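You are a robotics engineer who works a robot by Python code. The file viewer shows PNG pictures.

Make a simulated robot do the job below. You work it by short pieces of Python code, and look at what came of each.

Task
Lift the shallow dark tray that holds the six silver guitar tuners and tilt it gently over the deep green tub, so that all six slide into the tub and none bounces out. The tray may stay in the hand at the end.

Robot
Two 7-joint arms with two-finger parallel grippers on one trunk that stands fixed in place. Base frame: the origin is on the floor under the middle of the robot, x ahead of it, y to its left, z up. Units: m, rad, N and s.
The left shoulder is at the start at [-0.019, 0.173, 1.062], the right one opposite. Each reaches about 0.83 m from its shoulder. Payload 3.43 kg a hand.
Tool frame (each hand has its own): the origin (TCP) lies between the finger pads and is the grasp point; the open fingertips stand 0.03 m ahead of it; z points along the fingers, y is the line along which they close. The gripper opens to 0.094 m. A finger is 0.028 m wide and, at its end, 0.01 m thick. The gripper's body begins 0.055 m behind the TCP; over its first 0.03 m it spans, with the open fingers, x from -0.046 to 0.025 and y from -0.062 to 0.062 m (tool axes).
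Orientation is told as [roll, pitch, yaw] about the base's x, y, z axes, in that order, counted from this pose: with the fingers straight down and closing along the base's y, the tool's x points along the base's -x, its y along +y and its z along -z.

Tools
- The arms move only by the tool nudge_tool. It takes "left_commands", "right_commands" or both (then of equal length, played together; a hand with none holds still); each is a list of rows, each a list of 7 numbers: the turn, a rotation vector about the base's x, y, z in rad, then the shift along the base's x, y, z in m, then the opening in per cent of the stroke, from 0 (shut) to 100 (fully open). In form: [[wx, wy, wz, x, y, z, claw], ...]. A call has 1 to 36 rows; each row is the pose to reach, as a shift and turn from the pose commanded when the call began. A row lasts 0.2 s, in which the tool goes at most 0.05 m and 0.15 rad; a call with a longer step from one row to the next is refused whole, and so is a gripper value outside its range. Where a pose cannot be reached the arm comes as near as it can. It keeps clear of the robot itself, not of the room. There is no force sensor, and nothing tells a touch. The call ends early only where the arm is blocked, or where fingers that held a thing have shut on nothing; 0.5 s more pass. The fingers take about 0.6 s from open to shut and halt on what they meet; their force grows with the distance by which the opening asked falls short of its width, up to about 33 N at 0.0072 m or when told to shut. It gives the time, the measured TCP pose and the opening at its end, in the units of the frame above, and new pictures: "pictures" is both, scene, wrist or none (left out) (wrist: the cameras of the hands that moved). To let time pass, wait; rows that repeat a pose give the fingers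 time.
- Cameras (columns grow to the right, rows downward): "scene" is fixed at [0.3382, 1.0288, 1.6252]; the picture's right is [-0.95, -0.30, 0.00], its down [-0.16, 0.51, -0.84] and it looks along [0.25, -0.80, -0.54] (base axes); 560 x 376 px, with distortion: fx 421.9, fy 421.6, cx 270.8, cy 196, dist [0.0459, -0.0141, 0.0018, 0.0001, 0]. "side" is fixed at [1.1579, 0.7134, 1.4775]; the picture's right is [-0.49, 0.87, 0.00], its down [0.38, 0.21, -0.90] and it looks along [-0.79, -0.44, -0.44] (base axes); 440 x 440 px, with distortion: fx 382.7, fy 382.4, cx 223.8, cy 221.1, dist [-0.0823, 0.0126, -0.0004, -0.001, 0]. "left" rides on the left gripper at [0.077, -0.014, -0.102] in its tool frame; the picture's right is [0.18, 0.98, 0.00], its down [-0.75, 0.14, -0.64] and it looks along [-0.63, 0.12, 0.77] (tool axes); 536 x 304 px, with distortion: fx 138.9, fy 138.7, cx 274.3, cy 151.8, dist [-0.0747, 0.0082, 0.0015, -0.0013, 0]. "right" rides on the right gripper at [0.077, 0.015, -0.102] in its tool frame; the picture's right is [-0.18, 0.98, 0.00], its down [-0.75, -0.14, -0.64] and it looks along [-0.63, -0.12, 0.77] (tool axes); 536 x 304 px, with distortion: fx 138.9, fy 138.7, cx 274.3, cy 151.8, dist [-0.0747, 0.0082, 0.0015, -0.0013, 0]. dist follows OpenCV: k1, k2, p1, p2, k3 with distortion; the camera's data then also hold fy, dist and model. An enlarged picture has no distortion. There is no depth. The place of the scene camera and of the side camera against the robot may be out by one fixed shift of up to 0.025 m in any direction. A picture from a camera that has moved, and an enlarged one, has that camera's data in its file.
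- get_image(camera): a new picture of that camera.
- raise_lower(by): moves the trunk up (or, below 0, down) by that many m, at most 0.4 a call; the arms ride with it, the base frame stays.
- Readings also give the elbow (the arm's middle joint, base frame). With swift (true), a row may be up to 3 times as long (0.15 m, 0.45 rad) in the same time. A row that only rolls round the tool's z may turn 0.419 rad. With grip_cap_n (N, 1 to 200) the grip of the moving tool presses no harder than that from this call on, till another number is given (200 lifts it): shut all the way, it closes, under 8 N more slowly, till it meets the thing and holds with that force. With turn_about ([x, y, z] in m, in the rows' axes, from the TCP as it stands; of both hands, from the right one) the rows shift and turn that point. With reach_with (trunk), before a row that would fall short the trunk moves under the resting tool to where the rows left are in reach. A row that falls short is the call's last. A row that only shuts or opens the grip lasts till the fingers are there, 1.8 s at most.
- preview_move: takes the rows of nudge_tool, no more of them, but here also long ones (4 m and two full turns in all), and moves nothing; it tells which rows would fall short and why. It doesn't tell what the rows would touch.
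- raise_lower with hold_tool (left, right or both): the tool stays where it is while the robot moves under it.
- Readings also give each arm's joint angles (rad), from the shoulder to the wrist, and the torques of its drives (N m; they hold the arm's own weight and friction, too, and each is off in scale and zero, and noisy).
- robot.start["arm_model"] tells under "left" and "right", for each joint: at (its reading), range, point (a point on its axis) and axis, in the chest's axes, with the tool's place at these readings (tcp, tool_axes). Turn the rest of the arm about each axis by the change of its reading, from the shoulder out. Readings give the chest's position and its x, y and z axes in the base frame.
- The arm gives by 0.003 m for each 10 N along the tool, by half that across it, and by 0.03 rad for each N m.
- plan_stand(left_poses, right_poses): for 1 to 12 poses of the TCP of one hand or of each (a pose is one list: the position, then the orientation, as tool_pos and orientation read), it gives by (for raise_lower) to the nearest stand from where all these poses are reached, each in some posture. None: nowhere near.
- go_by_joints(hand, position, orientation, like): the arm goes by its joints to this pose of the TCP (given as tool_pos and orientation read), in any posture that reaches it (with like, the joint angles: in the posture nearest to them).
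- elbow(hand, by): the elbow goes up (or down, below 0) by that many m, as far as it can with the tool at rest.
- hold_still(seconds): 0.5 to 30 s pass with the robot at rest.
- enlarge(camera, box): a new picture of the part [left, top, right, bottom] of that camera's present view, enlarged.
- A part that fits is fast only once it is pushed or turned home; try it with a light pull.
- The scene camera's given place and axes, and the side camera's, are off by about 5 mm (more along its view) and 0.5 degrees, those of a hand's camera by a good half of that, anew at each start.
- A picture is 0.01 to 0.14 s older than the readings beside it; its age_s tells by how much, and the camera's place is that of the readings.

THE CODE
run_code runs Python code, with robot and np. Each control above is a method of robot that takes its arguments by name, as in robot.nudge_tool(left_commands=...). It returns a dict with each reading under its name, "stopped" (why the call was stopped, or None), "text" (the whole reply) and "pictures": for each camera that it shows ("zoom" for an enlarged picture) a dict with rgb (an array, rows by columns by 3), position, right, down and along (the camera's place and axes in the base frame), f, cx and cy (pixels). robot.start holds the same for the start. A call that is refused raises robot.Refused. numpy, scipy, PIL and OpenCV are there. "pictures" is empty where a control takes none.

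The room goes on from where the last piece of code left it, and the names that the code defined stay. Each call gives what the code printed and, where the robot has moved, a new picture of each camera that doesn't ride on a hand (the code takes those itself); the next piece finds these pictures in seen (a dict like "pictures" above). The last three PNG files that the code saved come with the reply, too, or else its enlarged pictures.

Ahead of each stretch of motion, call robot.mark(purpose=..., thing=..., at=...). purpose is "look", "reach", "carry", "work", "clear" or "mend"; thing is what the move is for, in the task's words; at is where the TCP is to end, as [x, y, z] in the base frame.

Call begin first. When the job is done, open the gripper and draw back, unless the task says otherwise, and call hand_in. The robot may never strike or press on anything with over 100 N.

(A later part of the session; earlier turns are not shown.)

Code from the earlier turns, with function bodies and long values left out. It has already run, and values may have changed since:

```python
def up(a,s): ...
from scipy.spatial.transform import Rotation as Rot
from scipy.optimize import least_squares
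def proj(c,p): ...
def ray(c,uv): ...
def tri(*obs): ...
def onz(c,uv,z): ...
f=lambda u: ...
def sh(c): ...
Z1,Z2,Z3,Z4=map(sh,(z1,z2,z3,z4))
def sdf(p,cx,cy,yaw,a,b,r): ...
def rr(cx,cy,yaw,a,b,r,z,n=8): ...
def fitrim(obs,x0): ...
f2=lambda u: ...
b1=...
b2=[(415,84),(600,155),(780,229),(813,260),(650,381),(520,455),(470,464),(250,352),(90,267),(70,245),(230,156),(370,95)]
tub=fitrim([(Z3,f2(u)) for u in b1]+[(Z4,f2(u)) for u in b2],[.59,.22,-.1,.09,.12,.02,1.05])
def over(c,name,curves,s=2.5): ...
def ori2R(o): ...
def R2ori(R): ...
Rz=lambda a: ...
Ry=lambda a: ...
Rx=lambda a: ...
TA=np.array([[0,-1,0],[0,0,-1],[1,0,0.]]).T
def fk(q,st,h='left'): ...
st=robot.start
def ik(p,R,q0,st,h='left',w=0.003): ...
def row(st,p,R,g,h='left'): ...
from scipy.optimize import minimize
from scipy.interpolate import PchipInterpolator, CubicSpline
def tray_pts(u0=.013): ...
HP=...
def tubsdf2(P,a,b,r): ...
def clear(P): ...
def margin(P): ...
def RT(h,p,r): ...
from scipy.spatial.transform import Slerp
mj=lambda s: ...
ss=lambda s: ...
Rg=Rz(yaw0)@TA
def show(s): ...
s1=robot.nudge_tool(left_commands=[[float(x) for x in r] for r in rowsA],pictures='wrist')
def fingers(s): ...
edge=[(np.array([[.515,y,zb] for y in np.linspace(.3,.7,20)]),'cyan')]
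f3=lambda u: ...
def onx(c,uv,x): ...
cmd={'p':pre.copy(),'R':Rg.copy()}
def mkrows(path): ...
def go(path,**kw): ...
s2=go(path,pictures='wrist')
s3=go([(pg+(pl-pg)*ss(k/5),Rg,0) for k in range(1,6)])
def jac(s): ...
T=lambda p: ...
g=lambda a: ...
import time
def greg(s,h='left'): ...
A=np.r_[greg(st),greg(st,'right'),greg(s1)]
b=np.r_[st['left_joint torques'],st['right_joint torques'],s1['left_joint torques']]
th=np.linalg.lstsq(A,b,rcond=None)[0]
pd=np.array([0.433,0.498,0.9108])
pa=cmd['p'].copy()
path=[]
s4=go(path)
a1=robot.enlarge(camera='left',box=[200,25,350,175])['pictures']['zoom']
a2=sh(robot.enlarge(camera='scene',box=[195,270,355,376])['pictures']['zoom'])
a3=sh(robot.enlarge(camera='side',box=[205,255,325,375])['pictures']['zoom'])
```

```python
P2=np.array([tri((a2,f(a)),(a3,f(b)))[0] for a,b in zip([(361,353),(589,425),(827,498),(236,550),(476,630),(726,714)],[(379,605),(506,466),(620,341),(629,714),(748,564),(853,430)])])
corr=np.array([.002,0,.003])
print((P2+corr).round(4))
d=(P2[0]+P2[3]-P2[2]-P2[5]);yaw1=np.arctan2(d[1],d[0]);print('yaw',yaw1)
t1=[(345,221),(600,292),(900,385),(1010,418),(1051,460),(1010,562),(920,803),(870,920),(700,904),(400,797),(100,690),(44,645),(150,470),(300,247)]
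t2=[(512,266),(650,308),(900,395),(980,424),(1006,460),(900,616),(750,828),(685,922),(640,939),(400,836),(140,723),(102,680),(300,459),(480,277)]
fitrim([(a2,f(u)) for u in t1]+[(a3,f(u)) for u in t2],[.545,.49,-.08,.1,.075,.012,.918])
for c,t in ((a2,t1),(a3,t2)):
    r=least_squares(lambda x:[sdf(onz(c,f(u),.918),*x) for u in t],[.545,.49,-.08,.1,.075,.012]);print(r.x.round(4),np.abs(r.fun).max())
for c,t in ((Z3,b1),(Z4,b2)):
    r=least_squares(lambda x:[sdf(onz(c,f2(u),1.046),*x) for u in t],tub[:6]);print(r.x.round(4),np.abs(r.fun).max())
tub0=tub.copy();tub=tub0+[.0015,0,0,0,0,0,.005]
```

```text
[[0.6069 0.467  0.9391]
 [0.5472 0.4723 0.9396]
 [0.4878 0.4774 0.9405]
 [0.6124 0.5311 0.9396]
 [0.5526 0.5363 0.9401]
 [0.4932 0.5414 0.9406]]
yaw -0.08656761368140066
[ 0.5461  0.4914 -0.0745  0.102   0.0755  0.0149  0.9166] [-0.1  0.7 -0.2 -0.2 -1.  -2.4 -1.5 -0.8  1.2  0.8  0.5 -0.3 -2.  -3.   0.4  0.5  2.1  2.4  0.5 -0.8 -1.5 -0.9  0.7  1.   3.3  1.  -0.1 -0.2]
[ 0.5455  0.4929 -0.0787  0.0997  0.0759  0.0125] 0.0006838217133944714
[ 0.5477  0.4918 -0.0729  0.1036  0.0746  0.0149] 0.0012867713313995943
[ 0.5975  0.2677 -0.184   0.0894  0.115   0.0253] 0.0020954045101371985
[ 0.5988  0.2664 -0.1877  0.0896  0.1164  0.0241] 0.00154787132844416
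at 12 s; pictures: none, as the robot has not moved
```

```python
SH=np.array([-.019,.173,1.062])
TP0=tray_pts(0.)   # origin: middle of near edge, mid height
def Rth(h,th,ph):  # ph>0: downhill to the left
    th,ph=np.radians([th,ph]);g=np.array([np.sin(th)*np.cos(ph),np.sin(th)*np.sin(ph),-np.cos(th)])
    p=np.arcsin(g[0]);r=np.arctan2(-g[1],-g[2])
    return Rz(np.radians(h))@Ry(p)@Rx(r),np.degrees([p,r])
def study(vg,sg,phs,cv):
    tc=np.array([.034,vg,0]);Aall=np.r_[TP0,HP+tc];wr=tc-[.205,0,0]
    K0=np.array([[.2,-.025 if sg>0 else .045,.011],[.196,sg*.071,.011],[.13,sg*.075,.011]])
    for ph in phs:
      for th in (30,45,60,75,90,105,125):
        best=None
        for h in range(-60,61,15):
            R,pr=Rth(h,th,sg*ph);n=R[:,2].copy();n[2]=0
            K=K0@R.T;K=np.r_[K,K+n*.025];A=Aall@R.T;w=R@wr
            def cost(t): return np.log(np.exp(-margin(K+t)*300).sum())/300+.15*(K[1,2]+t[2]-1.05)+10*max(0,.018-clear(A+t))+10*max(0,np.linalg.norm(w+t-SH)-.598)
            r=minimize(cost,np.r_[tub[:2],1.07]-[K[:,0].mean(),K[:,1].mean(),K[1,2]],method='Nelder-Mead',options=dict(xatol=1e-3,fatol=2e-4,maxfev=250))
            if best is None or r.fun<best[0]: best=(r.fun,h,pr,r.x,margin(K+r.x),clear(A+r.x),w+r.x,K[1]+r.x,R)
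        c,h,pr,t,m,cl,w,k,R=best
        off=np.cross(np.array([.135,cv-vg,0]),-R[2])[2]
        print(ph,th,'h',h,'pr',pr.round(),'m',m.min().round(3),'cl',round(cl,3),'corner',k.round(3),'wrist',w.round(2),np.linalg.norm(w-SH).round(3),'off',round(off,3))
t0=time.time()
study(-.043,1,(32,38),.025);print();study(.016,-1,(28,),-.012);print(time.time()-t0)
```

```text
32 30 h -30 pr [ 25. -17.] m 0.048 cl 0.019 corner [0.627 0.294 1.051] wrist [0.29 0.36 1.23] 0.397 off 0.007
32 45 h -30 pr [ 37. -28.] m 0.047 cl 0.018 corner [0.62  0.296 1.033] wrist [0.34 0.34 1.29] 0.451 off 0.01
32 60 h -45 pr [ 47. -43.] m 0.046 cl 0.018 corner [0.611 0.291 1.019] wrist [0.41 0.37 1.33] 0.541 off 0.012
32 75 h -45 pr [ 55. -63.] m 0.037 cl 0.018 corner [0.592 0.288 1.006] wrist [0.46 0.34 1.36] 0.585 off 0.013
32 90 h 45 pr [ 58. -90.] m 0.016 cl 0.018 corner [0.575 0.26  0.949] wrist [0.51 0.18 1.32] 0.592 off 0.014
32 105 h 45 pr [  55. -117.] m 0.045 cl 0.018 corner [0.61  0.236 0.991] wrist [0.49 0.18 1.35] 0.59 off 0.013
32 125 h 15 pr [  44. -143.] m 0.044 cl 0.018 corner [0.619 0.222 0.962] wrist [0.39 0.25 1.27] 0.47 off 0.011
38 30 h -30 pr [ 23. -20.] m 0.047 cl 0.018 corner [0.628 0.293 1.047] wrist [0.29 0.36 1.22] 0.392 off 0.015
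38 45 h -60 pr [ 34. -32.] m 0.046 cl 0.019 corner [0.614 0.28  1.018] wrist [0.39 0.47 1.26] 0.541 off 0.021
38 60 h -45 pr [ 43. -47.] m 0.047 cl 0.018 corner [0.611 0.286 1.009] wrist [0.4  0.38 1.32] 0.528 off 0.026
38 75 h -60 pr [ 50. -66.] m 0.037 cl 0.018 corner [0.59  0.275 1.003] wrist [0.46 0.39 1.35] 0.598 off 0.029
38 90 h 45 pr [ 52. -90.] m 0.031 cl 0.018 corner [0.593 0.261 0.99 ] wrist [0.5  0.16 1.35] 0.598 off 0.03
38 105 h 45 pr [  50. -114.] m 0.046 cl 0.018 corner [0.614 0.239 0.971] wrist [0.48 0.15 1.32] 0.562 off 0.029
38 125 h 15 pr [  40. -139.] m 0.045 cl 0.018 corner [0.621 0.227 0.974] wrist [0.38 0.24 1.27] 0.46 off 0.024

28 30 h 0 pr [26. 15.] m 0.041 cl 0.018 corner [0.612 0.216 1.048] wrist [0.29 0.3  1.22] 0.37 off -0.019
28 45 h 0 pr [39. 25.] m 0.04 cl 0.018 corner [0.601 0.219 1.03 ] wrist [0.33 0.3  1.28] 0.433 off -0.027
28 60 h 45 pr [50. 39.] m 0.037 cl 0.018 corner [0.608 0.232 0.994] wrist [0.41 0.14 1.3 ] 0.496 off -0.033
28 75 h 60 pr [59. 60.] m 0.037 cl 0.018 corner [0.596 0.232 0.976] wrist [0.48 0.14 1.33] 0.569 off -0.037
28 90 h 30 pr [62. 90.] m 0.019 cl 0.018 corner [0.565 0.265 1.022] wrist [0.48 0.23 1.39] 0.595 off -0.039
28 105 h -45 pr [ 59. 120.] m 0.029 cl 0.018 corner [0.605 0.304 0.941] wrist [0.49 0.37 1.3 ] 0.597 off -0.037
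28 125 h -30 pr [ 46. 146.] m 0.04 cl 0.018 corner [0.634 0.309 0.959] wrist [0.42 0.36 1.26] 0.515 off -0.032
2.079378843307495
at 12 s; pictures: none, as the robot has not moved
```

```python
yaw1=-0.08;Rt=Rz(yaw1);u1,v1=Rt[:,0],Rt[:,1]
fc=tri((a2,f((890,692))),(a3,f((771,389))))[0];R=ori2R(s4['left_orientation']);t=np.array(s4['left_tool_pos'])
print('finger corner seen-known',fc-(t+R@[-.014,-.0105,.03]))
scr=(tri((a2,f((1260,677))),(a3,f((815,166))))[0]+tri((a2,f((1244,731))),(a3,f((868,184))))[0])/2;print('screws in tool',R.T@(scr-t))
near=np.array([.448,.5005,.911]);vg=-.045;ug_=.027
pg2=near+vg*v1+ug_*u1;Rg2=Rt@TA;print(pg2,'post rel TCP (u,v)',(P2[2]+corr-pg2)@u1,(P2[2]+corr-pg2)@v1)
pa=cmd['p'].copy();dv=(pg2-pa)@v1;du=(pg2-pa)@u1
sl=Slerp([0,1],Rot.from_matrix([Rg,Rg2]))
pathR=[(pa,Rg,40)]+[(pa+dv*v1*ss(k/6)+du*u1*ss((k-3.5)/5.5)+[0,0,(pg2-pa)[2]],sl(ss(k/6)).as_matrix(),48 if k<8 else 42) for k in range(1,10)]+[(pg2,Rg2,0)]
tc=np.array([ug_,vg,0]);cornerL=np.array([.196,.071,.011])
later=[(pg2+[-.01,.015,.18],Rg2,0)];q=np.array(s4['left_joint angles'])
for h,th,ph,k in [(-30,0,35,[.625,.295,1.1]),(-30,30,35,[.625,.295,1.05]),(-35,60,36,[.61,.287,1.015]),(-30,75,37,[.595,.275,1.005]),(-12,90,37,[.59,.258,1.0]),(5,105,37,[.6,.24,.99]),(15,125,35,[.615,.225,.985])]:
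    R,pr=Rth(h,th,ph);p=k+R@(tc-cornerL);later.append((p,R@TA,0))
    for _ in range(2):q,e=ik(p,R@TA,q,s4)
    print(th,pr.round(),p.round(3),q.round(2),round(e,4),clear(k+(np.r_[TP0,HP+tc]-cornerL)@R.T).round(3))
print(robot.preview_move(left_commands=mkrows(pathR+later))['text'])
```

```text
finger corner seen-known [-0.00186462  0.00050072 -0.00262874]
screws in tool [-0.00068945 -0.02434302 -0.05027028]
[0.47131748 0.45348623 0.911     ] post rel TCP (u,v) 0.014499614850092725 0.0251870994759611
0 [ 0. -0.] [0.421 0.279 1.089] [ 0.9   0.19  0.32  2.23  1.82  1.13 -1.22] 0.0 0.028
30 [ 24. -18.] [0.444 0.268 1.143] [ 0.84 -0.04  0.45  2.01  1.27  0.68 -0.09] 0.0 0.021
60 [ 44. -46.] [0.503 0.253 1.187] [0.35 0.17 0.25 1.45 0.25 0.87 1.4 ] 0.0 0.02
75 [ 50. -66.] [0.541 0.24  1.2  ] [0.12 0.31 0.12 1.19 0.02 0.99 2.05] 0.0 0.015
90 [ 53. -90.] [0.579 0.249 1.205] [-0.1   0.43 -0.1   1.01 -0.14  1.01  2.86] 0.0 0.01
105 [  50. -114.] [0.575 0.275 1.191] [-0.79  0.77 -1.55  1.19  0.87  0.98  3.  ] 0.0 0.004
125 [  42. -141.] [0.526 0.287 1.159] [-0.99  1.09 -1.99  1.76  1.57  0.93  3.  ] 0.0221 0.019
every row is in reach
at 12 s; pictures: scene, side
```

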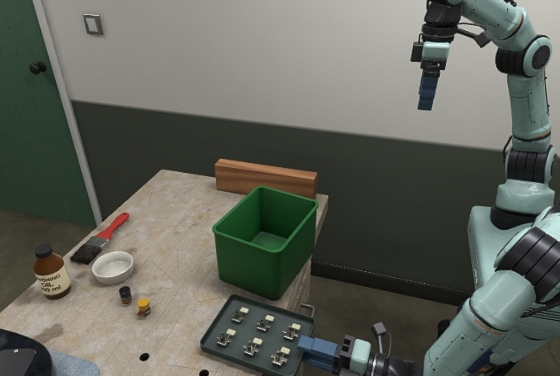

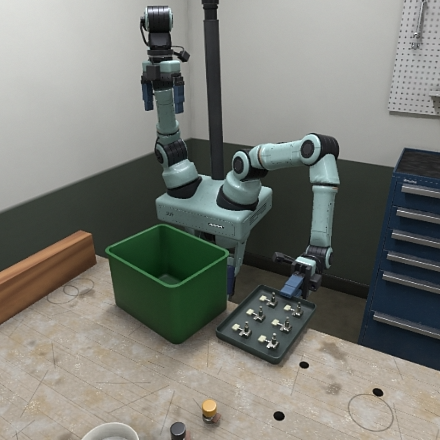

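```python
Aall=np.r_[TP0,HP+tc];wr=tc-[.205,0,0]
K0=np.array([[.2,-.01,.011],cornerL,[.135,.075,.011]])
def place(h,th,ph,cl=.016,reach=.60,K0=K0,Aall=Aall):
    R,pr=Rth(h,th,ph);n=R[:,2].copy();n[2]=0
    K=K0@R.T;K=np.r_[K,K+n*.025];A=Aall@R.T;w=R@wr
    def cost(t): return np.log(np.exp(-margin(K+t)*200).sum())/200+.15*(K[1,2]+t[2]-1.05)+10*max(0,cl-clear(A+t))+10*max(0,np.linalg.norm(w+t-SH)-reach)
    x=np.r_[tub[:2],1.07]-[K[:,0].mean(),K[:,1].mean(),K[1,2]]
    for _ in range(3): x=minimize(cost,x,method='Nelder-Mead',options=dict(xatol=3e-4,fatol=5e-5,maxfev=400,initial_simplex=x+np.r_[np.zeros((1,3)),-.01*np.eye(3)])).x
    return R,pr,x,margin(K+x).min(),K[1]+x,w+x
for ph in (35,39):
  for h in (-20,-30,-40):
    q=np.array([0.35,0.17,0.1,1.45,0.25,0.87,1.4])
    for th in (60,75,90,105,115,125):
        R,pr,t,m,k,w=place(h,th,ph);p=t+R@tc
        q[2]=0.1
        for _ in range(2):q,e=ik(p,R@TA,q,s4)
        print(ph,h,th,pr.round(),'m',m.round(3),'k',k.round(3),'w',w.round(2),np.linalg.norm(w-SH).round(3),q.round(2),round(e,4))
```

```text
35 -20 60 [ 45. -45.] m 0.035 k [0.602 0.29  1.019] w [0.37 0.28 1.34] 0.49 [ 0.12  0.12  0.14  1.56 -0.05  0.67  1.89] 0.0
35 -20 75 [ 52. -65.] m 0.028 k [0.592 0.296 1.011] w [0.43 0.29 1.37] 0.557 [ 0.02  0.32  0.03  1.16 -0.1   0.98  2.26] 0.0
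35 -20 90 [ 55. -90.] m 0.027 k [0.583 0.271 1.004] w [0.47 0.3  1.38] 0.593 [ 0.    0.49 -0.    0.86 -0.09  1.16  2.67] 0.0
35 -20 105 [  52. -115.] m 0.026 k [0.586 0.256 1.009] w [0.47 0.34 1.37] 0.6 [ 0.07  0.51 -0.03  0.78  0.01  1.17  3.  ] 0.0
35 -20 115 [  48. -129.] m 0.027 k [0.593 0.253 1.01 ] w [0.45 0.37 1.35] 0.586 [-0.07  0.46 -0.44  0.93  0.4   1.06  3.  ] 0.0
35 -20 125 [  42. -141.] m 0.029 k [0.603 0.26  1.01 ] w [0.42 0.41 1.32] 0.566 [ 0.03  0.39 -0.41  1.09  0.55  0.94  3.  ] 0.0
35 -30 60 [ 45. -45.] m 0.04 k [0.605 0.284 1.014] w [0.38 0.31 1.33] 0.499 [0.22 0.14 0.17 1.52 0.18 0.78 1.54] 0.0
35 -30 75 [ 52. -65.] m 0.031 k [0.593 0.293 1.009] w [0.43 0.32 1.37] 0.565 [0.06 0.34 0.02 1.1  0.05 1.08 2.  ] 0.0
35 -30 90 [ 55. -90.] m 0.026 k [0.58  0.262 1.001] w [0.47 0.31 1.37] 0.597 [ 0.02  0.51 -0.02  0.81  0.03  1.24  2.47] 0.0
35 -30 105 [  52. -115.] m 0.027 k [0.573 0.211 1.008] w [0.47 0.32 1.37] 0.596 [ 0.03  0.51 -0.01  0.82  0.06  1.19  2.89] 0.0
35 -30 115 [  48. -129.] m 0.026 k [0.584 0.234 1.012] w [0.46 0.38 1.35] 0.599 [0.21 0.52 0.06 0.79 0.16 1.18 2.99] 0.0
35 -30 125 [  42. -141.] m 0.027 k [0.595 0.254 1.015] w [0.44 0.44 1.33] 0.595 [0.36 0.5  0.08 0.84 0.33 1.12 3.  ] 0.0
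35 -40 60 [ 45. -45.] m 0.048 k [0.607 0.287 1.013] w [0.39 0.35 1.33] 0.519 [0.32 0.19 0.18 1.4  0.31 0.97 1.26] 0.0
35 -40 75 [ 52. -65.] m 0.037 k [0.592 0.276 1.005] w [0.44 0.33 1.36] 0.569 [0.09 0.37 0.03 1.07 0.15 1.17 1.8 ] 0.0
35 -40 90 [ 55. -90.] m 0.027 k [0.572 0.235 1.007] w [0.47 0.3  1.38] 0.6 [-0.    0.53 -0.02  0.78  0.1   1.32  2.32] 0.0
35 -40 105 [  52. -115.] m 0.018 k [0.559 0.201 1.004] w [0.48 0.32 1.37] 0.6 [0.05 0.54 0.   0.78 0.14 1.28 2.71] 0.0
35 -40 115 [  48. -129.] m 0.022 k [0.566 0.199 1.008] w [0.47 0.36 1.35] 0.6 [0.17 0.54 0.06 0.78 0.22 1.25 2.86] 0.0
35 -40 125 [  42. -141.] m 0.027 k [0.578 0.202 1.016] w [0.46 0.41 1.33] 0.597 [0.3  0.54 0.1  0.81 0.34 1.2  2.93] 0.0
39 -20 60 [ 42. -47.] m 0.034 k [0.602 0.283 1.022] w [0.36 0.28 1.33] 0.478 [0.14 0.09 0.16 1.62 0.   0.6  1.9 ] 0.0
39 -20 75 [ 49. -67.] m 0.028 k [0.593 0.287 1.014] w [0.41 0.29 1.36] 0.54 [ 0.04  0.26  0.05  1.27 -0.06  0.88  2.27] 0.0
39 -20 90 [ 51. -90.] m 0.026 k [0.59  0.289 1.001] w [0.45 0.33 1.36] 0.579 [ 0.08  0.41  0.01  0.98 -0.01  1.04  2.59] 0.0
39 -20 105 [  49. -113.] m 0.026 k [0.587 0.25  1.002] w [0.45 0.34 1.36] 0.574 [0.11 0.4  0.01 1.03 0.04 0.98 2.94] 0.0
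39 -20 115 [  45. -127.] m 0.027 k [0.599 0.277 1.004] w [0.44 0.4  1.34] 0.578 [0.28 0.41 0.06 0.99 0.17 0.97 3.  ] 0.0
39 -20 125 [  40. -138.] m 0.029 k [0.601 0.252 1.004] w [0.41 0.41 1.31] 0.546 [0.3  0.31 0.   1.24 0.39 0.79 3.  ] 0.0
39 -30 60 [ 42. -47.] m 0.039 k [0.606 0.283 1.018] w [0.37 0.32 1.33] 0.492 [0.26 0.11 0.17 1.55 0.26 0.75 1.5 ] 0.0
39 -30 75 [ 49. -67.] m 0.031 k [0.595 0.293 1.013] w [0.42 0.33 1.36] 0.554 [0.1  0.29 0.03 1.18 0.13 1.   1.97] 0.0
39 -30 90 [ 51. -90.] m 0.026 k [0.586 0.272 1.005] w [0.45 0.34 1.37] 0.587 [ 0.08  0.44 -0.01  0.92  0.11  1.15  2.39] 0.0
39 -30 105 [  49. -113.] m 0.027 k [0.581 0.243 1.001] w [0.46 0.36 1.36] 0.588 [0.13 0.46 0.01 0.9  0.16 1.12 2.73] 0.0
39 -30 115 [  45. -127.] m 0.026 k [0.58  0.208 1.005] w [0.44 0.36 1.34] 0.568 [0.18 0.39 0.05 1.08 0.22 0.98 2.9 ] 0.0
39 -30 125 [  40. -138.] m 0.027 k [0.599 0.274 1.009] w [0.44 0.46 1.31] 0.593 [0.43 0.5  0.11 0.86 0.4  1.1  2.88] 0.0
39 -40 60 [ 42. -47.] m 0.046 k [0.608 0.281 1.013] w [0.38 0.36 1.32] 0.512 [0.35 0.18 0.18 1.44 0.39 0.93 1.23] 0.0
39 -40 75 [ 49. -67.] m 0.036 k [0.595 0.284 1.009] w [0.43 0.35 1.36] 0.566 [0.15 0.34 0.03 1.1  0.23 1.14 1.75] 0.0
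39 -40 90 [ 51. -90.] m 0.028 k [0.583 0.262 1.006] w [0.46 0.35 1.37] 0.599 [ 0.1   0.51 -0.01  0.79  0.19  1.29  2.22] 0.0
39 -40 105 [  49. -113.] m 0.026 k [0.574 0.226 0.999] w [0.47 0.36 1.35] 0.6 [0.14 0.54 0.01 0.78 0.23 1.26 2.58] 0.0
39 -40 115 [  45. -127.] m 0.027 k [0.577 0.219 1.005] w [0.47 0.39 1.34] 0.599 [0.24 0.54 0.06 0.79 0.3  1.23 2.73] 0.0
39 -40 125 [  40. -138.] m 0.027 k [0.583 0.227 1.011] w [0.45 0.44 1.31] 0.599 [0.37 0.55 0.1  0.8  0.43 1.21 2.8 ] 0.0
at 12 s; pictures: none, as the robot has not moved
```

```python
robot.mark(purpose='mend',thing='shallow dark tray',at=[float(x) for x in pg2])
s5=go(pathR)
a1=robot.enlarge(camera='left',box=[200,25,350,175])['pictures']['zoom']
a2=sh(robot.enlarge(camera='scene',box=[195,270,355,376])['pictures']['zoom'])
a3=sh(robot.enlarge(camera='side',box=[205,255,325,375])['pictures']['zoom'])
over(a1,'a.png',[],2.5);over(a2,'b.png',[]);over(a3,'c.png',[])
```

```text
{'stopped': None, 'time': 14.8, 'left_tool_pos': [0.4704, 0.4531, 0.9114], 'left_orientation': [-1.568, 0.003, 1.492], 'left_gripper_width': 0.0257, 'left_joint angles': [0.976, 0.764, 0.19, 1.815, 2.094, 1.178, -1.513], 'left_joint torques': [-2.92, -16.34, 4.15, -3.42, 0.12, 1.47, 0.0], 'left_elbow': [0.1333, 0.4344, 1.1772], "left joints allow a turn about the tool's z of": [1.571, -6.283], 'trunk travel left (down, up)': [-0.335, 0.0], 'chest position': [-0.0496, -0.0006, 1.0641], 'chest axes': [[0.9977, 0.0, -0.0675], [0.0, 1.0, -0.0001], [0.0675, 0.0001, 0.9977]]}
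err [-0.0009 -0.0004  0.0004] [-0.003  0.003  0.001]
at 15 s; pictures: scene, side, a.png, b.png, c.png
```

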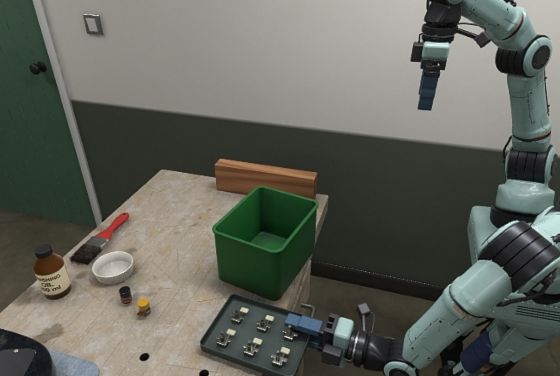

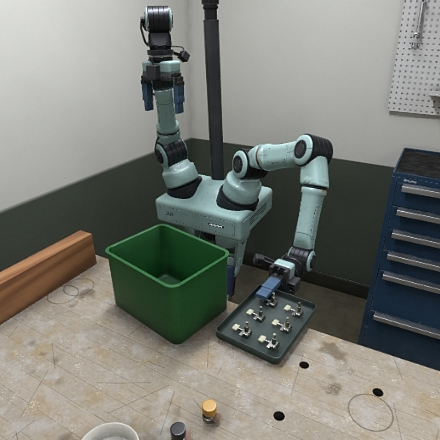

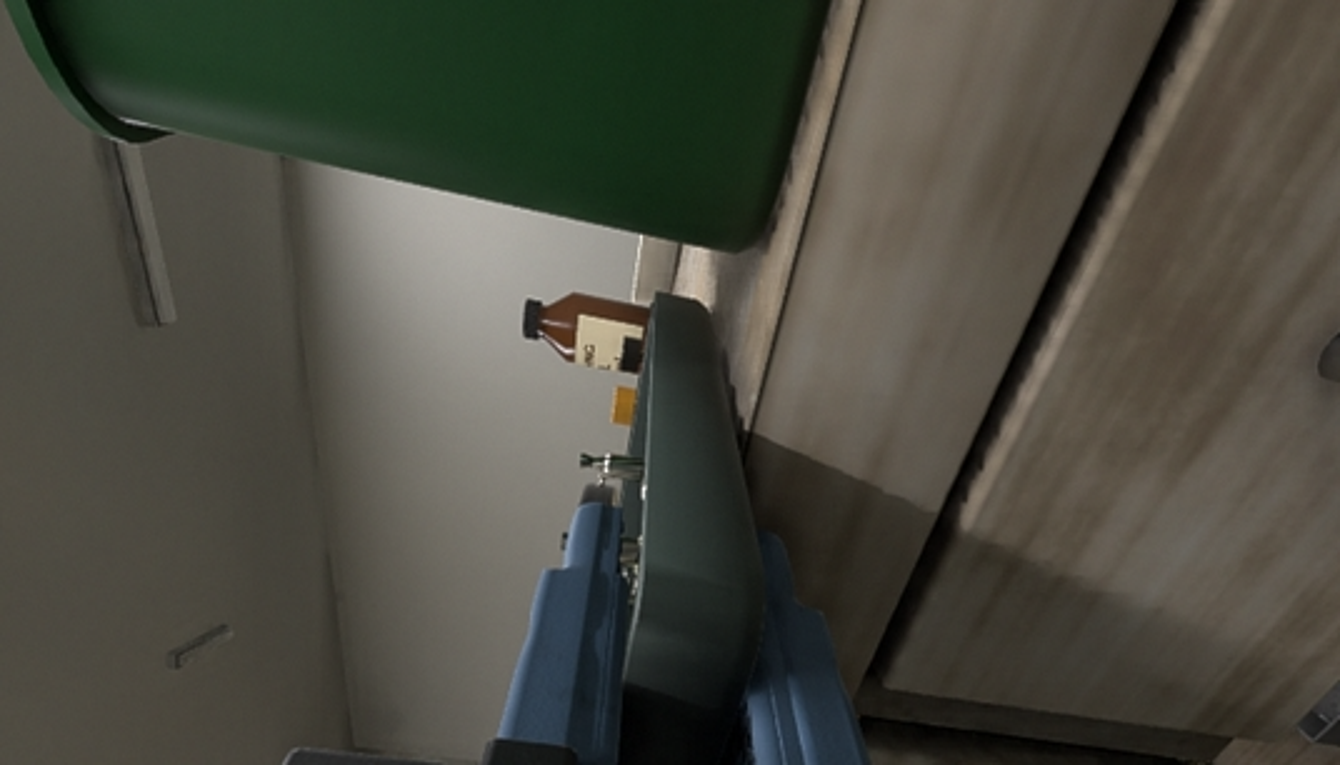

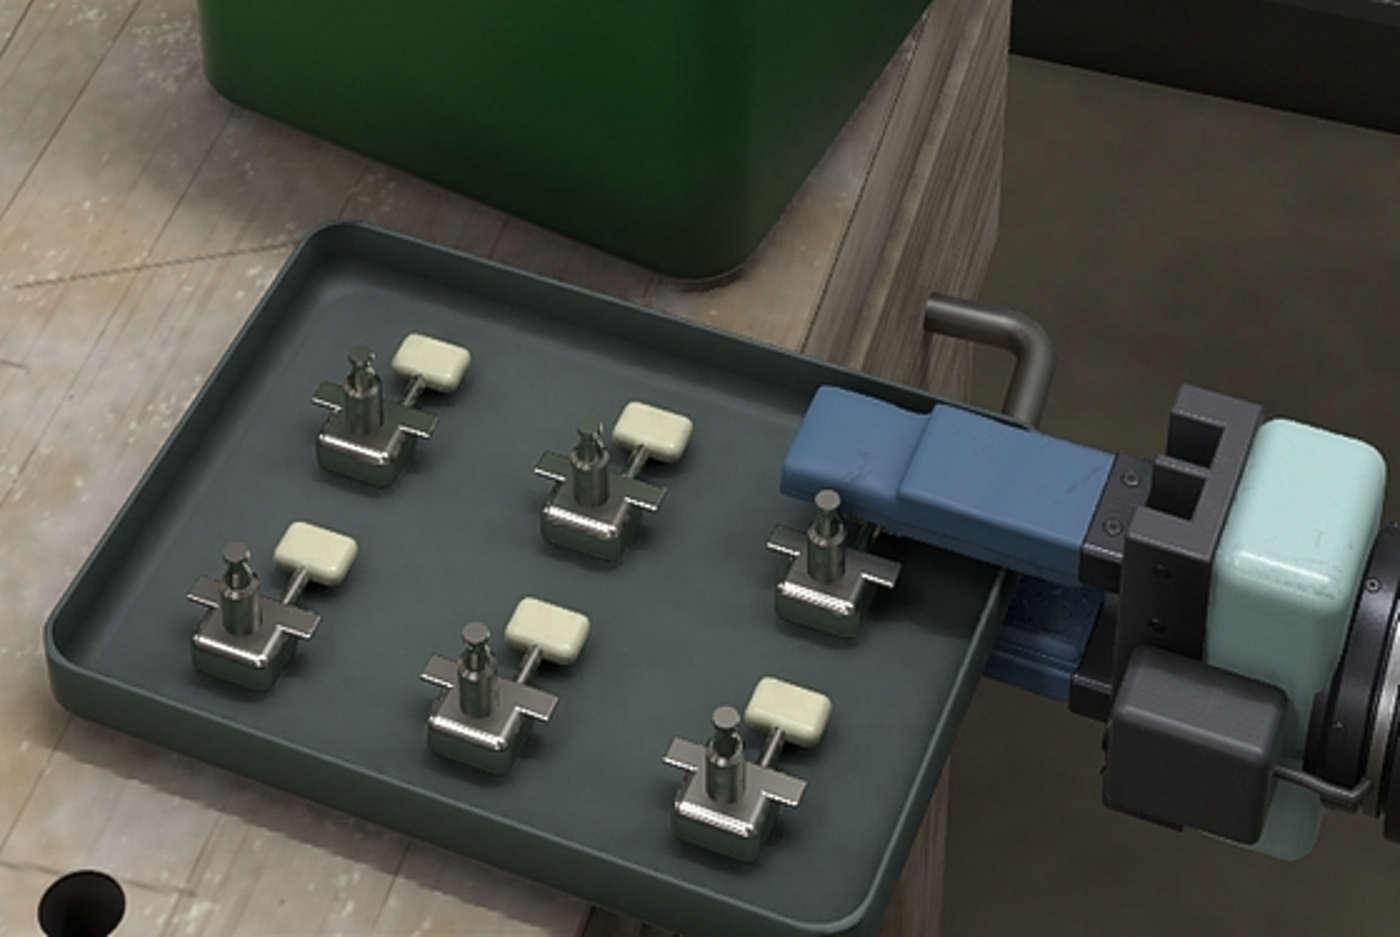

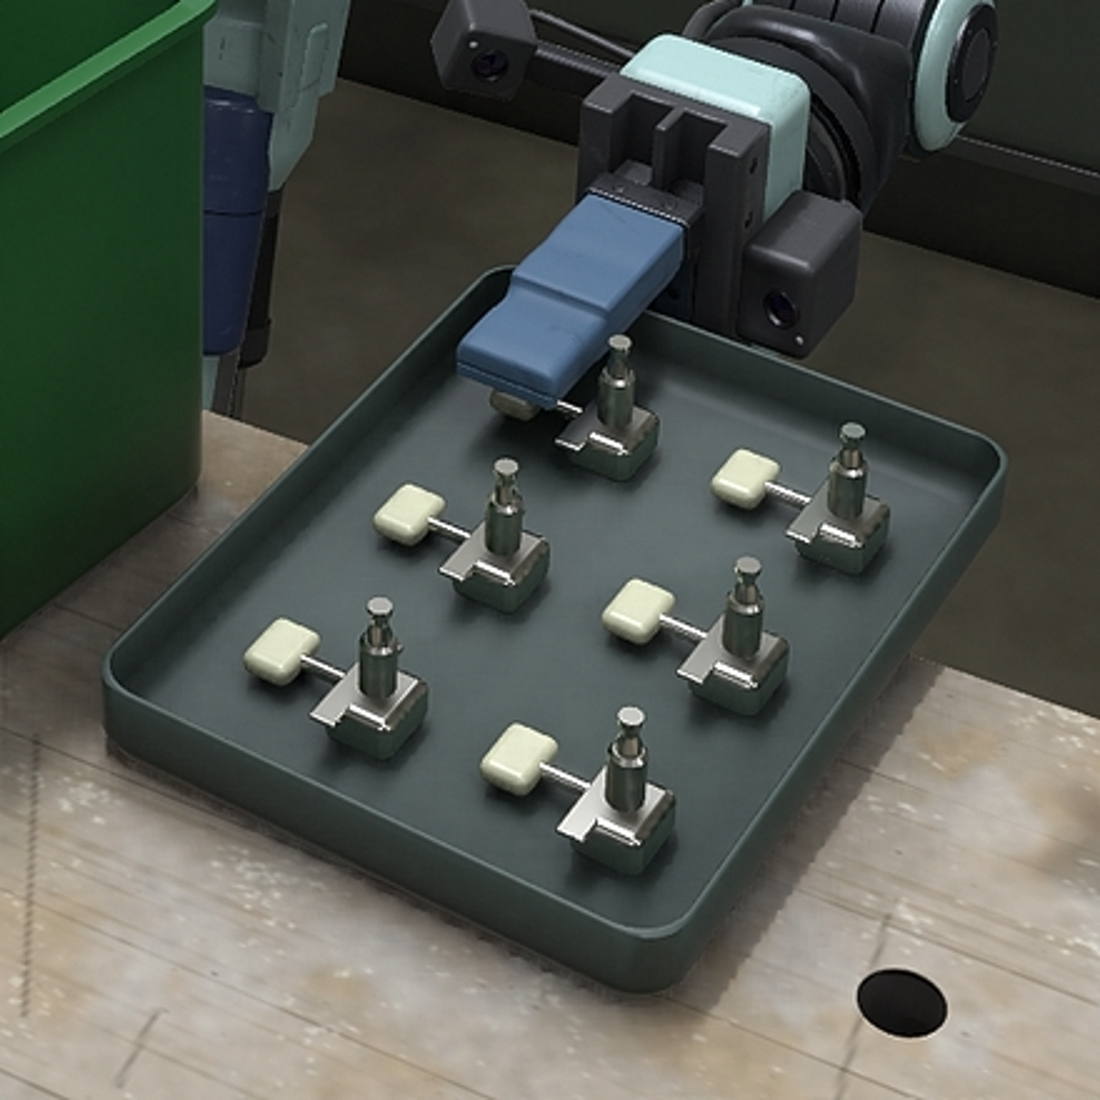

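```python
ref_w=a1
robot.mark(purpose='carry',thing='shallow dark tray',at=[0.43,0.30,1.09])
pl=pg2+[-.003,.003,.04]
s6=go([(pg2+(pl-pg2)*ss(k/5),Rg2,0) for k in range(1,6)])
a1=robot.enlarge(camera='left',box=[200,25,350,175])['pictures']['zoom']
a2=sh(robot.enlarge(camera='scene',box=[195,270,355,376])['pictures']['zoom'])
a3=sh(robot.enlarge(camera='side',box=[205,245,325,365])['pictures']['zoom'])
rim=lambda s:[((rr(.1,0,0,.1,.075,.012,.011)-tc)@(ori2R(s['left_orientation'])@TA.T).T+s['left_tool_pos']-corr,'red')]
over(a1,'a.png',[],2.5);over(a2,'b.png',rim(s6));over(a3,'c.png',rim(s6))
```

```text
{'stopped': None, 'time': 16.4, 'left_tool_pos': [0.4671, 0.4567, 0.9515], 'left_orientation': [-1.57, 0.005, 1.492], 'left_gripper_width': 0.0257, 'left_joint angles': [0.977, 0.649, 0.197, 1.871, 2.096, 1.154, -1.459], 'left_joint torques': [-3.42, -17.74, 4.68, -4.16, 0.22, 1.74, -0.08], 'left_elbow': [0.1205, 0.4266, 1.2148], "left joints allow a turn about the tool's z of": [1.571, -6.109], 'trunk travel left (down, up)': [-0.335, 0.0], 'chest position': [-0.0495, -0.0006, 1.0641], 'chest axes': [[0.9977, 0.0, -0.0676], [0.0, 1.0, -0.0001], [0.0676, 0.0001, 0.9977]]}
err [-0.0012  0.0002  0.0005] [-0.005  0.001  0.001]
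at 16 s; pictures: scene, side, a.png, b.png, c.png
```

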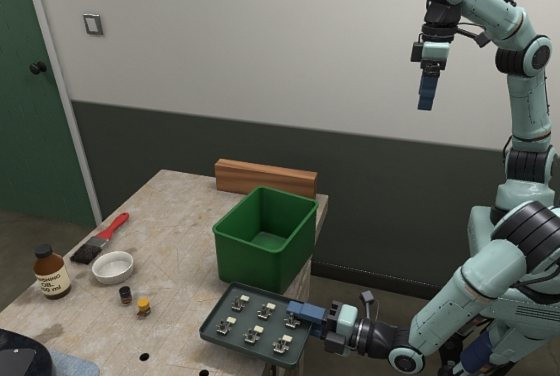

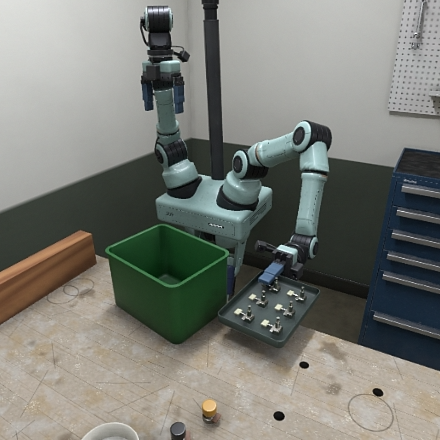

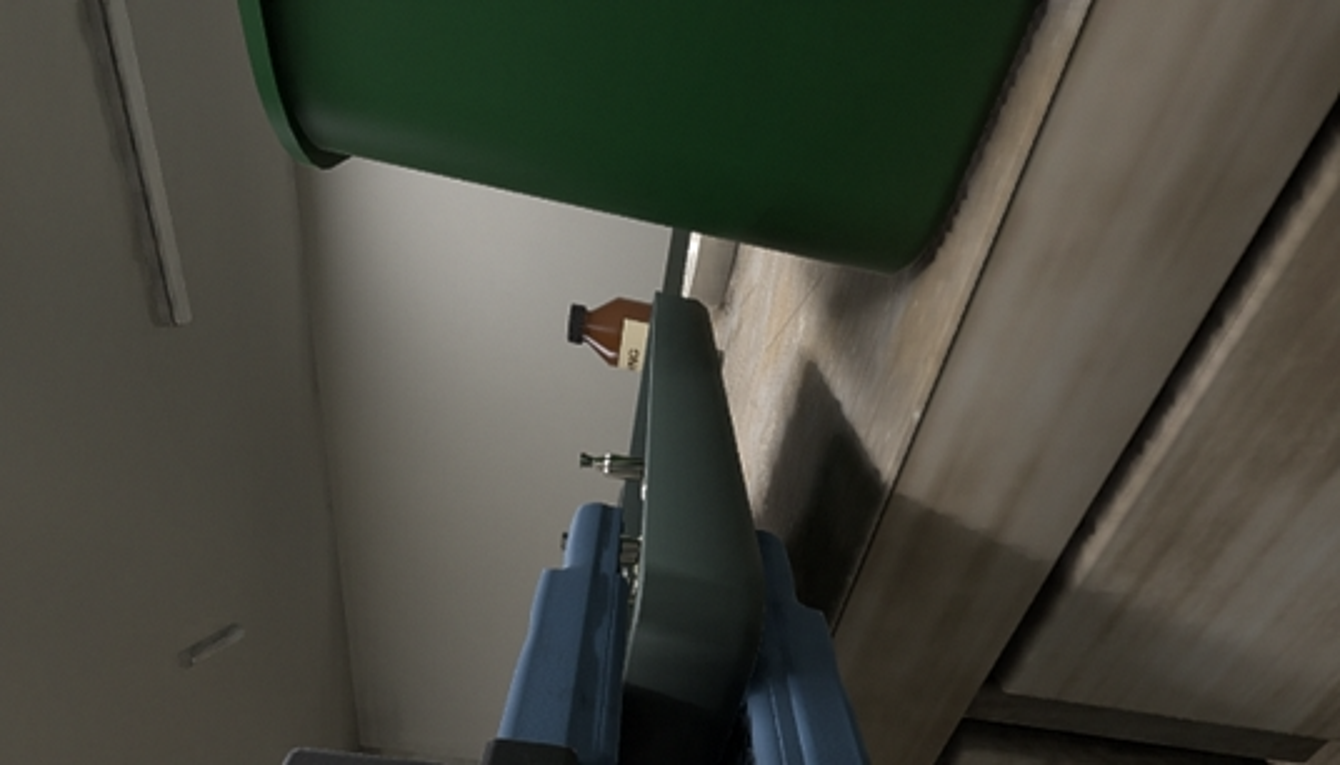

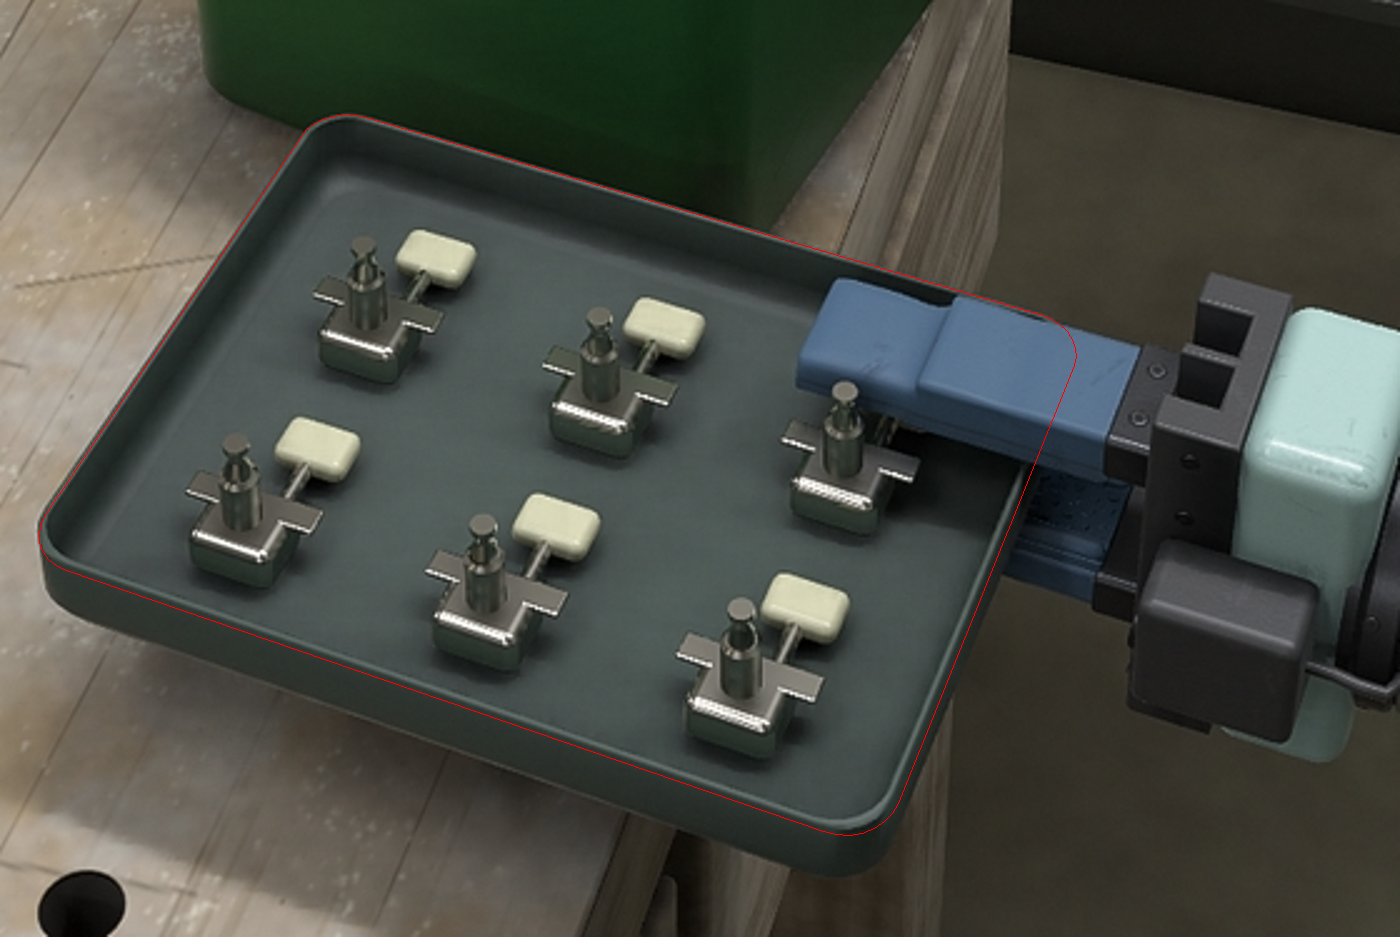

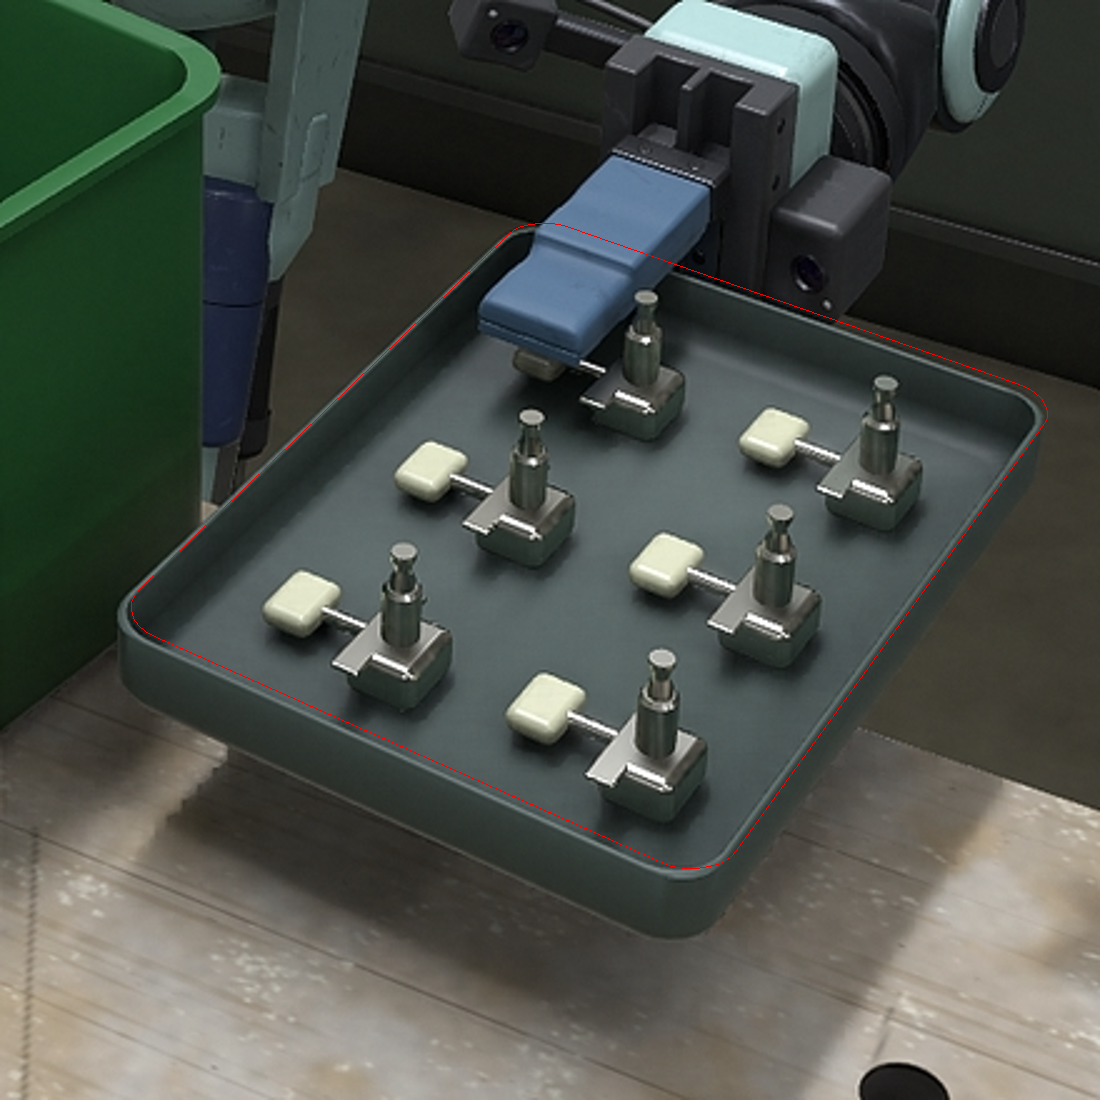

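```python
TH=[0,15,30,45,60,75,90,105,115,125]
HH=[-36,-37,-39,-41,-42,-40,-36,-33,-33,-34]
PH=[36,36,36,36,36,37,38,38,38,38]
KK=[]
for th,h,ph in zip(TH,HH,PH):
    R,pr,t,m,k,w=place(h,max(th,1),ph,cl=.018);KK.append(k);print(th,pr.round(),m.round(3),k.round(3),np.linalg.norm(w-SH).round(3))
```

```text
0 [ 1. -1.] 0.053 [0.628 0.286 1.088] 0.366
15 [12. -9.] 0.052 [0.625 0.285 1.068] 0.382
30 [ 24. -19.] 0.051 [0.62  0.285 1.048] 0.42
45 [ 35. -30.] 0.052 [0.616 0.285 1.029] 0.471
60 [ 44. -46.] 0.049 [0.607 0.285 1.014] 0.523
75 [ 50. -66.] 0.036 [0.595 0.286 1.01 ] 0.572
90 [ 52. -90.] 0.026 [0.579 0.242 1.007] 0.589
105 [  50. -114.] 0.027 [0.578 0.232 1.005] 0.595
115 [  46. -127.] 0.027 [0.585 0.243 1.01 ] 0.599
125 [  40. -139.] 0.026 [0.583 0.207 1.014] 0.571
at 16 s; pictures: none, as the robot has not moved
```

```python
KK=np.array([[.624,.287,1.095],[.623,.286,1.073],[.62,.285,1.051],[.615,.284,1.031],[.607,.282,1.016],[.595,.273,1.010],[.583,.255,1.007],[.579,.236,1.007],[.581,.229,1.010],[.586,.225,1.014]])
fK,fH,fP=PchipInterpolator(TH,KK),PchipInterpolator(TH,HH),PchipInterpolator(TH,PH)
def pour(th):
    R,_=Rth(float(fH(th)),th,float(fP(th)));return fK(th)+R@(tc-cornerL),R@TA,0
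def clr(p,R): return clear((Aall-tc)@(R@TA.T).T+p)
pa=cmd['p'].copy();pb,Rb,_=pour(0);pathC=[];N=20
for k in range(1,N+1):
    sz=ss(k/11);sx=ss((k-7.5)/12.5)
    p=pa+(pb-pa)*[sx,sx,sz]+np.array([-.005,.012,0])*ss(k/6)*(1-sx)
    pathC.append((p,Rz(yaw1+(np.radians(HH[0])-yaw1)*sx)@TA,0))
print([round(clr(p,R),3) for p,R,_ in pathC])
q=np.array(s6['left_joint angles'])
for p,R,_ in pathC: q,e=ik(p,R,q,s6)
for th in range(0,126,5):
    p,R,_=pour(th);q,e=ik(p,R,q,s6);print(th,p.round(3),round(clr(p,R),3),q.round(2),round(e,4))
print(robot.preview_move(left_commands=mkrows(pathC+[pour(t) for t in np.linspace(8,125,16)]))['text'])
```

```text
[np.float64(0.028), np.float64(0.03), np.float64(0.033), np.float64(0.036), np.float64(0.038), np.float64(0.039), np.float64(0.039), np.float64(0.038), np.float64(0.032), np.float64(0.025), np.float64(0.023), np.float64(0.023), np.float64(0.023), np.float64(0.023), np.float64(0.023), np.float64(0.023), np.float64(0.023), np.float64(0.023), np.float64(0.023), np.float64(0.023)]
0 [0.419 0.292 1.084] 0.023 [ 0.92  0.24  0.29  2.13  1.64  1.19 -1.11] 0.0
5 [0.419 0.293 1.095] 0.024 [ 0.91  0.18  0.29  2.11  1.59  1.13 -0.96] 0.0
10 [0.42  0.292 1.105] 0.023 [ 0.89  0.12  0.29  2.09  1.53  1.07 -0.81] 0.0
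15 [0.422 0.292 1.115] 0.023 [ 0.87  0.08  0.29  2.05  1.45  1.02 -0.64] 0.0
20 [0.426 0.291 1.125] 0.022 [ 0.85  0.05  0.3   2.01  1.35  0.97 -0.45] 0.0
25 [0.431 0.289 1.135] 0.022 [ 0.83  0.04  0.32  1.95  1.24  0.93 -0.26] 0.0
30 [0.437 0.287 1.144] 0.021 [ 0.81  0.03  0.34  1.89  1.11  0.9  -0.06] 0.0
35 [0.444 0.285 1.152] 0.02 [0.77 0.04 0.35 1.82 0.97 0.88 0.16] 0.0
40 [0.453 0.281 1.16 ] 0.019 [0.73 0.05 0.37 1.74 0.83 0.88 0.38] 0.0
45 [0.462 0.277 1.168] 0.019 [0.68 0.08 0.38 1.66 0.68 0.88 0.6 ] 0.0
50 [0.473 0.272 1.175] 0.018 [0.62 0.11 0.38 1.57 0.54 0.9  0.83] 0.0
55 [0.484 0.267 1.181] 0.018 [0.55 0.16 0.37 1.48 0.4  0.94 1.05] 0.0
60 [0.497 0.261 1.188] 0.018 [0.47 0.21 0.35 1.38 0.29 0.99 1.26] 0.0
65 [0.51  0.256 1.195] 0.02 [0.38 0.26 0.32 1.28 0.19 1.04 1.47] 0.0
70 [0.523 0.251 1.2  ] 0.02 [0.31 0.31 0.28 1.18 0.12 1.09 1.67] 0.0
75 [0.536 0.248 1.205] 0.02 [0.24 0.36 0.25 1.08 0.07 1.14 1.86] 0.0
80 [0.548 0.247 1.208] 0.019 [0.19 0.41 0.21 0.98 0.04 1.19 2.04] 0.0
85 [0.558 0.249 1.21 ] 0.018 [0.15 0.45 0.17 0.91 0.03 1.21 2.21] 0.0
90 [0.566 0.254 1.212] 0.019 [0.13 0.49 0.14 0.83 0.03 1.24 2.36] 0.0
95 [0.573 0.26  1.212] 0.021 [0.12 0.52 0.11 0.78 0.04 1.25 2.51] 0.0
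100 [0.577 0.269 1.21 ] 0.02 [0.13 0.52 0.09 0.77 0.07 1.24 2.64] 0.0
105 [0.577 0.28  1.207] 0.019 [0.16 0.51 0.08 0.8  0.11 1.21 2.74] 0.0
110 [0.577 0.293 1.204] 0.019 [0.19 0.5  0.08 0.83 0.16 1.18 2.81] 0.0
115 [0.575 0.306 1.2  ] 0.019 [0.24 0.48 0.08 0.88 0.23 1.14 2.86] 0.0
120 [0.572 0.32  1.195] 0.019 [0.29 0.46 0.09 0.93 0.3  1.1  2.89] 0.0
125 [0.569 0.333 1.188] 0.019 [0.35 0.45 0.1  0.97 0.39 1.07 2.89] 0.0
every row is in reach
at 16 s; pictures: scene, side
```

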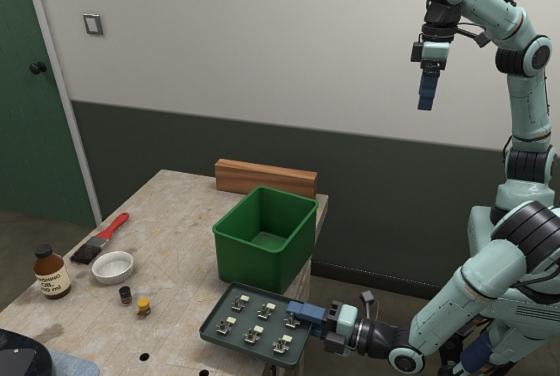

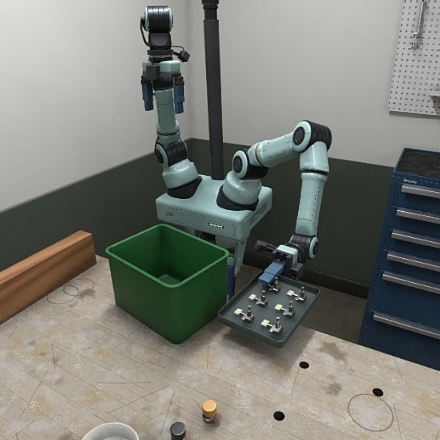

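```python
robot.mark(purpose='carry',thing='shallow dark tray',at=[float(x) for x in pb])
s7=go(pathC)
def look(s):
    global a1,a2,a3
    a1=robot.enlarge(camera='left',box=[200,25,350,175])['pictures']['zoom']
    a2=sh(robot.enlarge(camera='scene',box=[180,115,380,275])['pictures']['zoom'])
    a3=sh(robot.enlarge(camera='side',box=[95,135,260,300])['pictures']['zoom'])
    over(a1,'a.png',[],2.5);over(a2,'b.png',rim(s));over(a3,'c.png',rim(s))
if s7['stopped'] is None and abs(s7['left_gripper_width']-.0257)<.001 and np.linalg.norm(np.array(s7['left_tool_pos'])-pb)<.005:
    robot.mark(purpose='work',thing='shallow dark tray, tilted over the deep green tub',at=[float(x) for x in pour(45)[0]])
    ths=np.cumsum([1,2,3,3,2.5,2]+[1.6]*17+[1.8,1.6,.9]);print(ths)
    s8=go([pour(t) for t in ths]);look(s8)
else: look(s7)
```

```text
{'stopped': None, 'time': 20.9, 'left_tool_pos': [0.4173, 0.2918, 1.0831], 'left_orientation': [-1.568, 0.004, 0.942], 'left_gripper_width': 0.0257, 'left_joint angles': [0.888, 0.23, 0.251, 2.133, 1.646, 1.203, -1.103], 'left_joint torques': [-2.89, -13.34, 3.75, -5.01, 0.71, 1.56, -0.17], 'left_elbow': [0.0709, 0.352, 1.3169], "left joints allow a turn about the tool's z of": [1.745, -4.014], 'trunk travel left (down, up)': [-0.335, 0.0], 'chest position': [-0.0495, -0.0006, 1.0641], 'chest axes': [[0.9977, 0.0, -0.0676], [0.0, 1.0, -0.0001], [0.0676, 0.0001, 0.9977]]}
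err [-0.0018 -0.0007 -0.0009] [-0.002  0.005 -0.   ]
[ 1.   3.   6.   9.  11.5 13.5 15.1 16.7 18.3 19.9 21.5 23.1 24.7 26.3 27.9 29.5 31.1 32.7 34.3 35.9 37.5 39.1 40.7 42.5 44.1 45. ]
{'stopped': None, 'time': 26.6, 'left_tool_pos': [0.4623, 0.277, 1.169], 'left_orientation': [-0.894, 0.431, 1.178], 'left_gripper_width': 0.0257, 'left_joint angles': [0.649, 0.073, 0.339, 1.663, 0.693, 0.888, 0.597], 'left_joint torques': [-3.24, -13.01, 3.91, -7.7, 1.11, -0.27, -0.07], 'left_elbow': [0.0544, 0.3059, 1.3492], "left joints allow a turn about the tool's z of": [3.665, -2.269], 'trunk travel left (down, up)': [-0.335, 0.0], 'chest position': [-0.0495, -0.0006, 1.0641], 'chest axes': [[0.9977, 0.0, -0.0676], [0.0, 1.0, -0.0001], [0.0676, 0.0001, 0.9977]]}
err [-0.0001  0.0002  0.0009] [-0.003 -0.002 -0.   ]
at 27 s; pictures: scene, side, a.png, b.png, c.png
```

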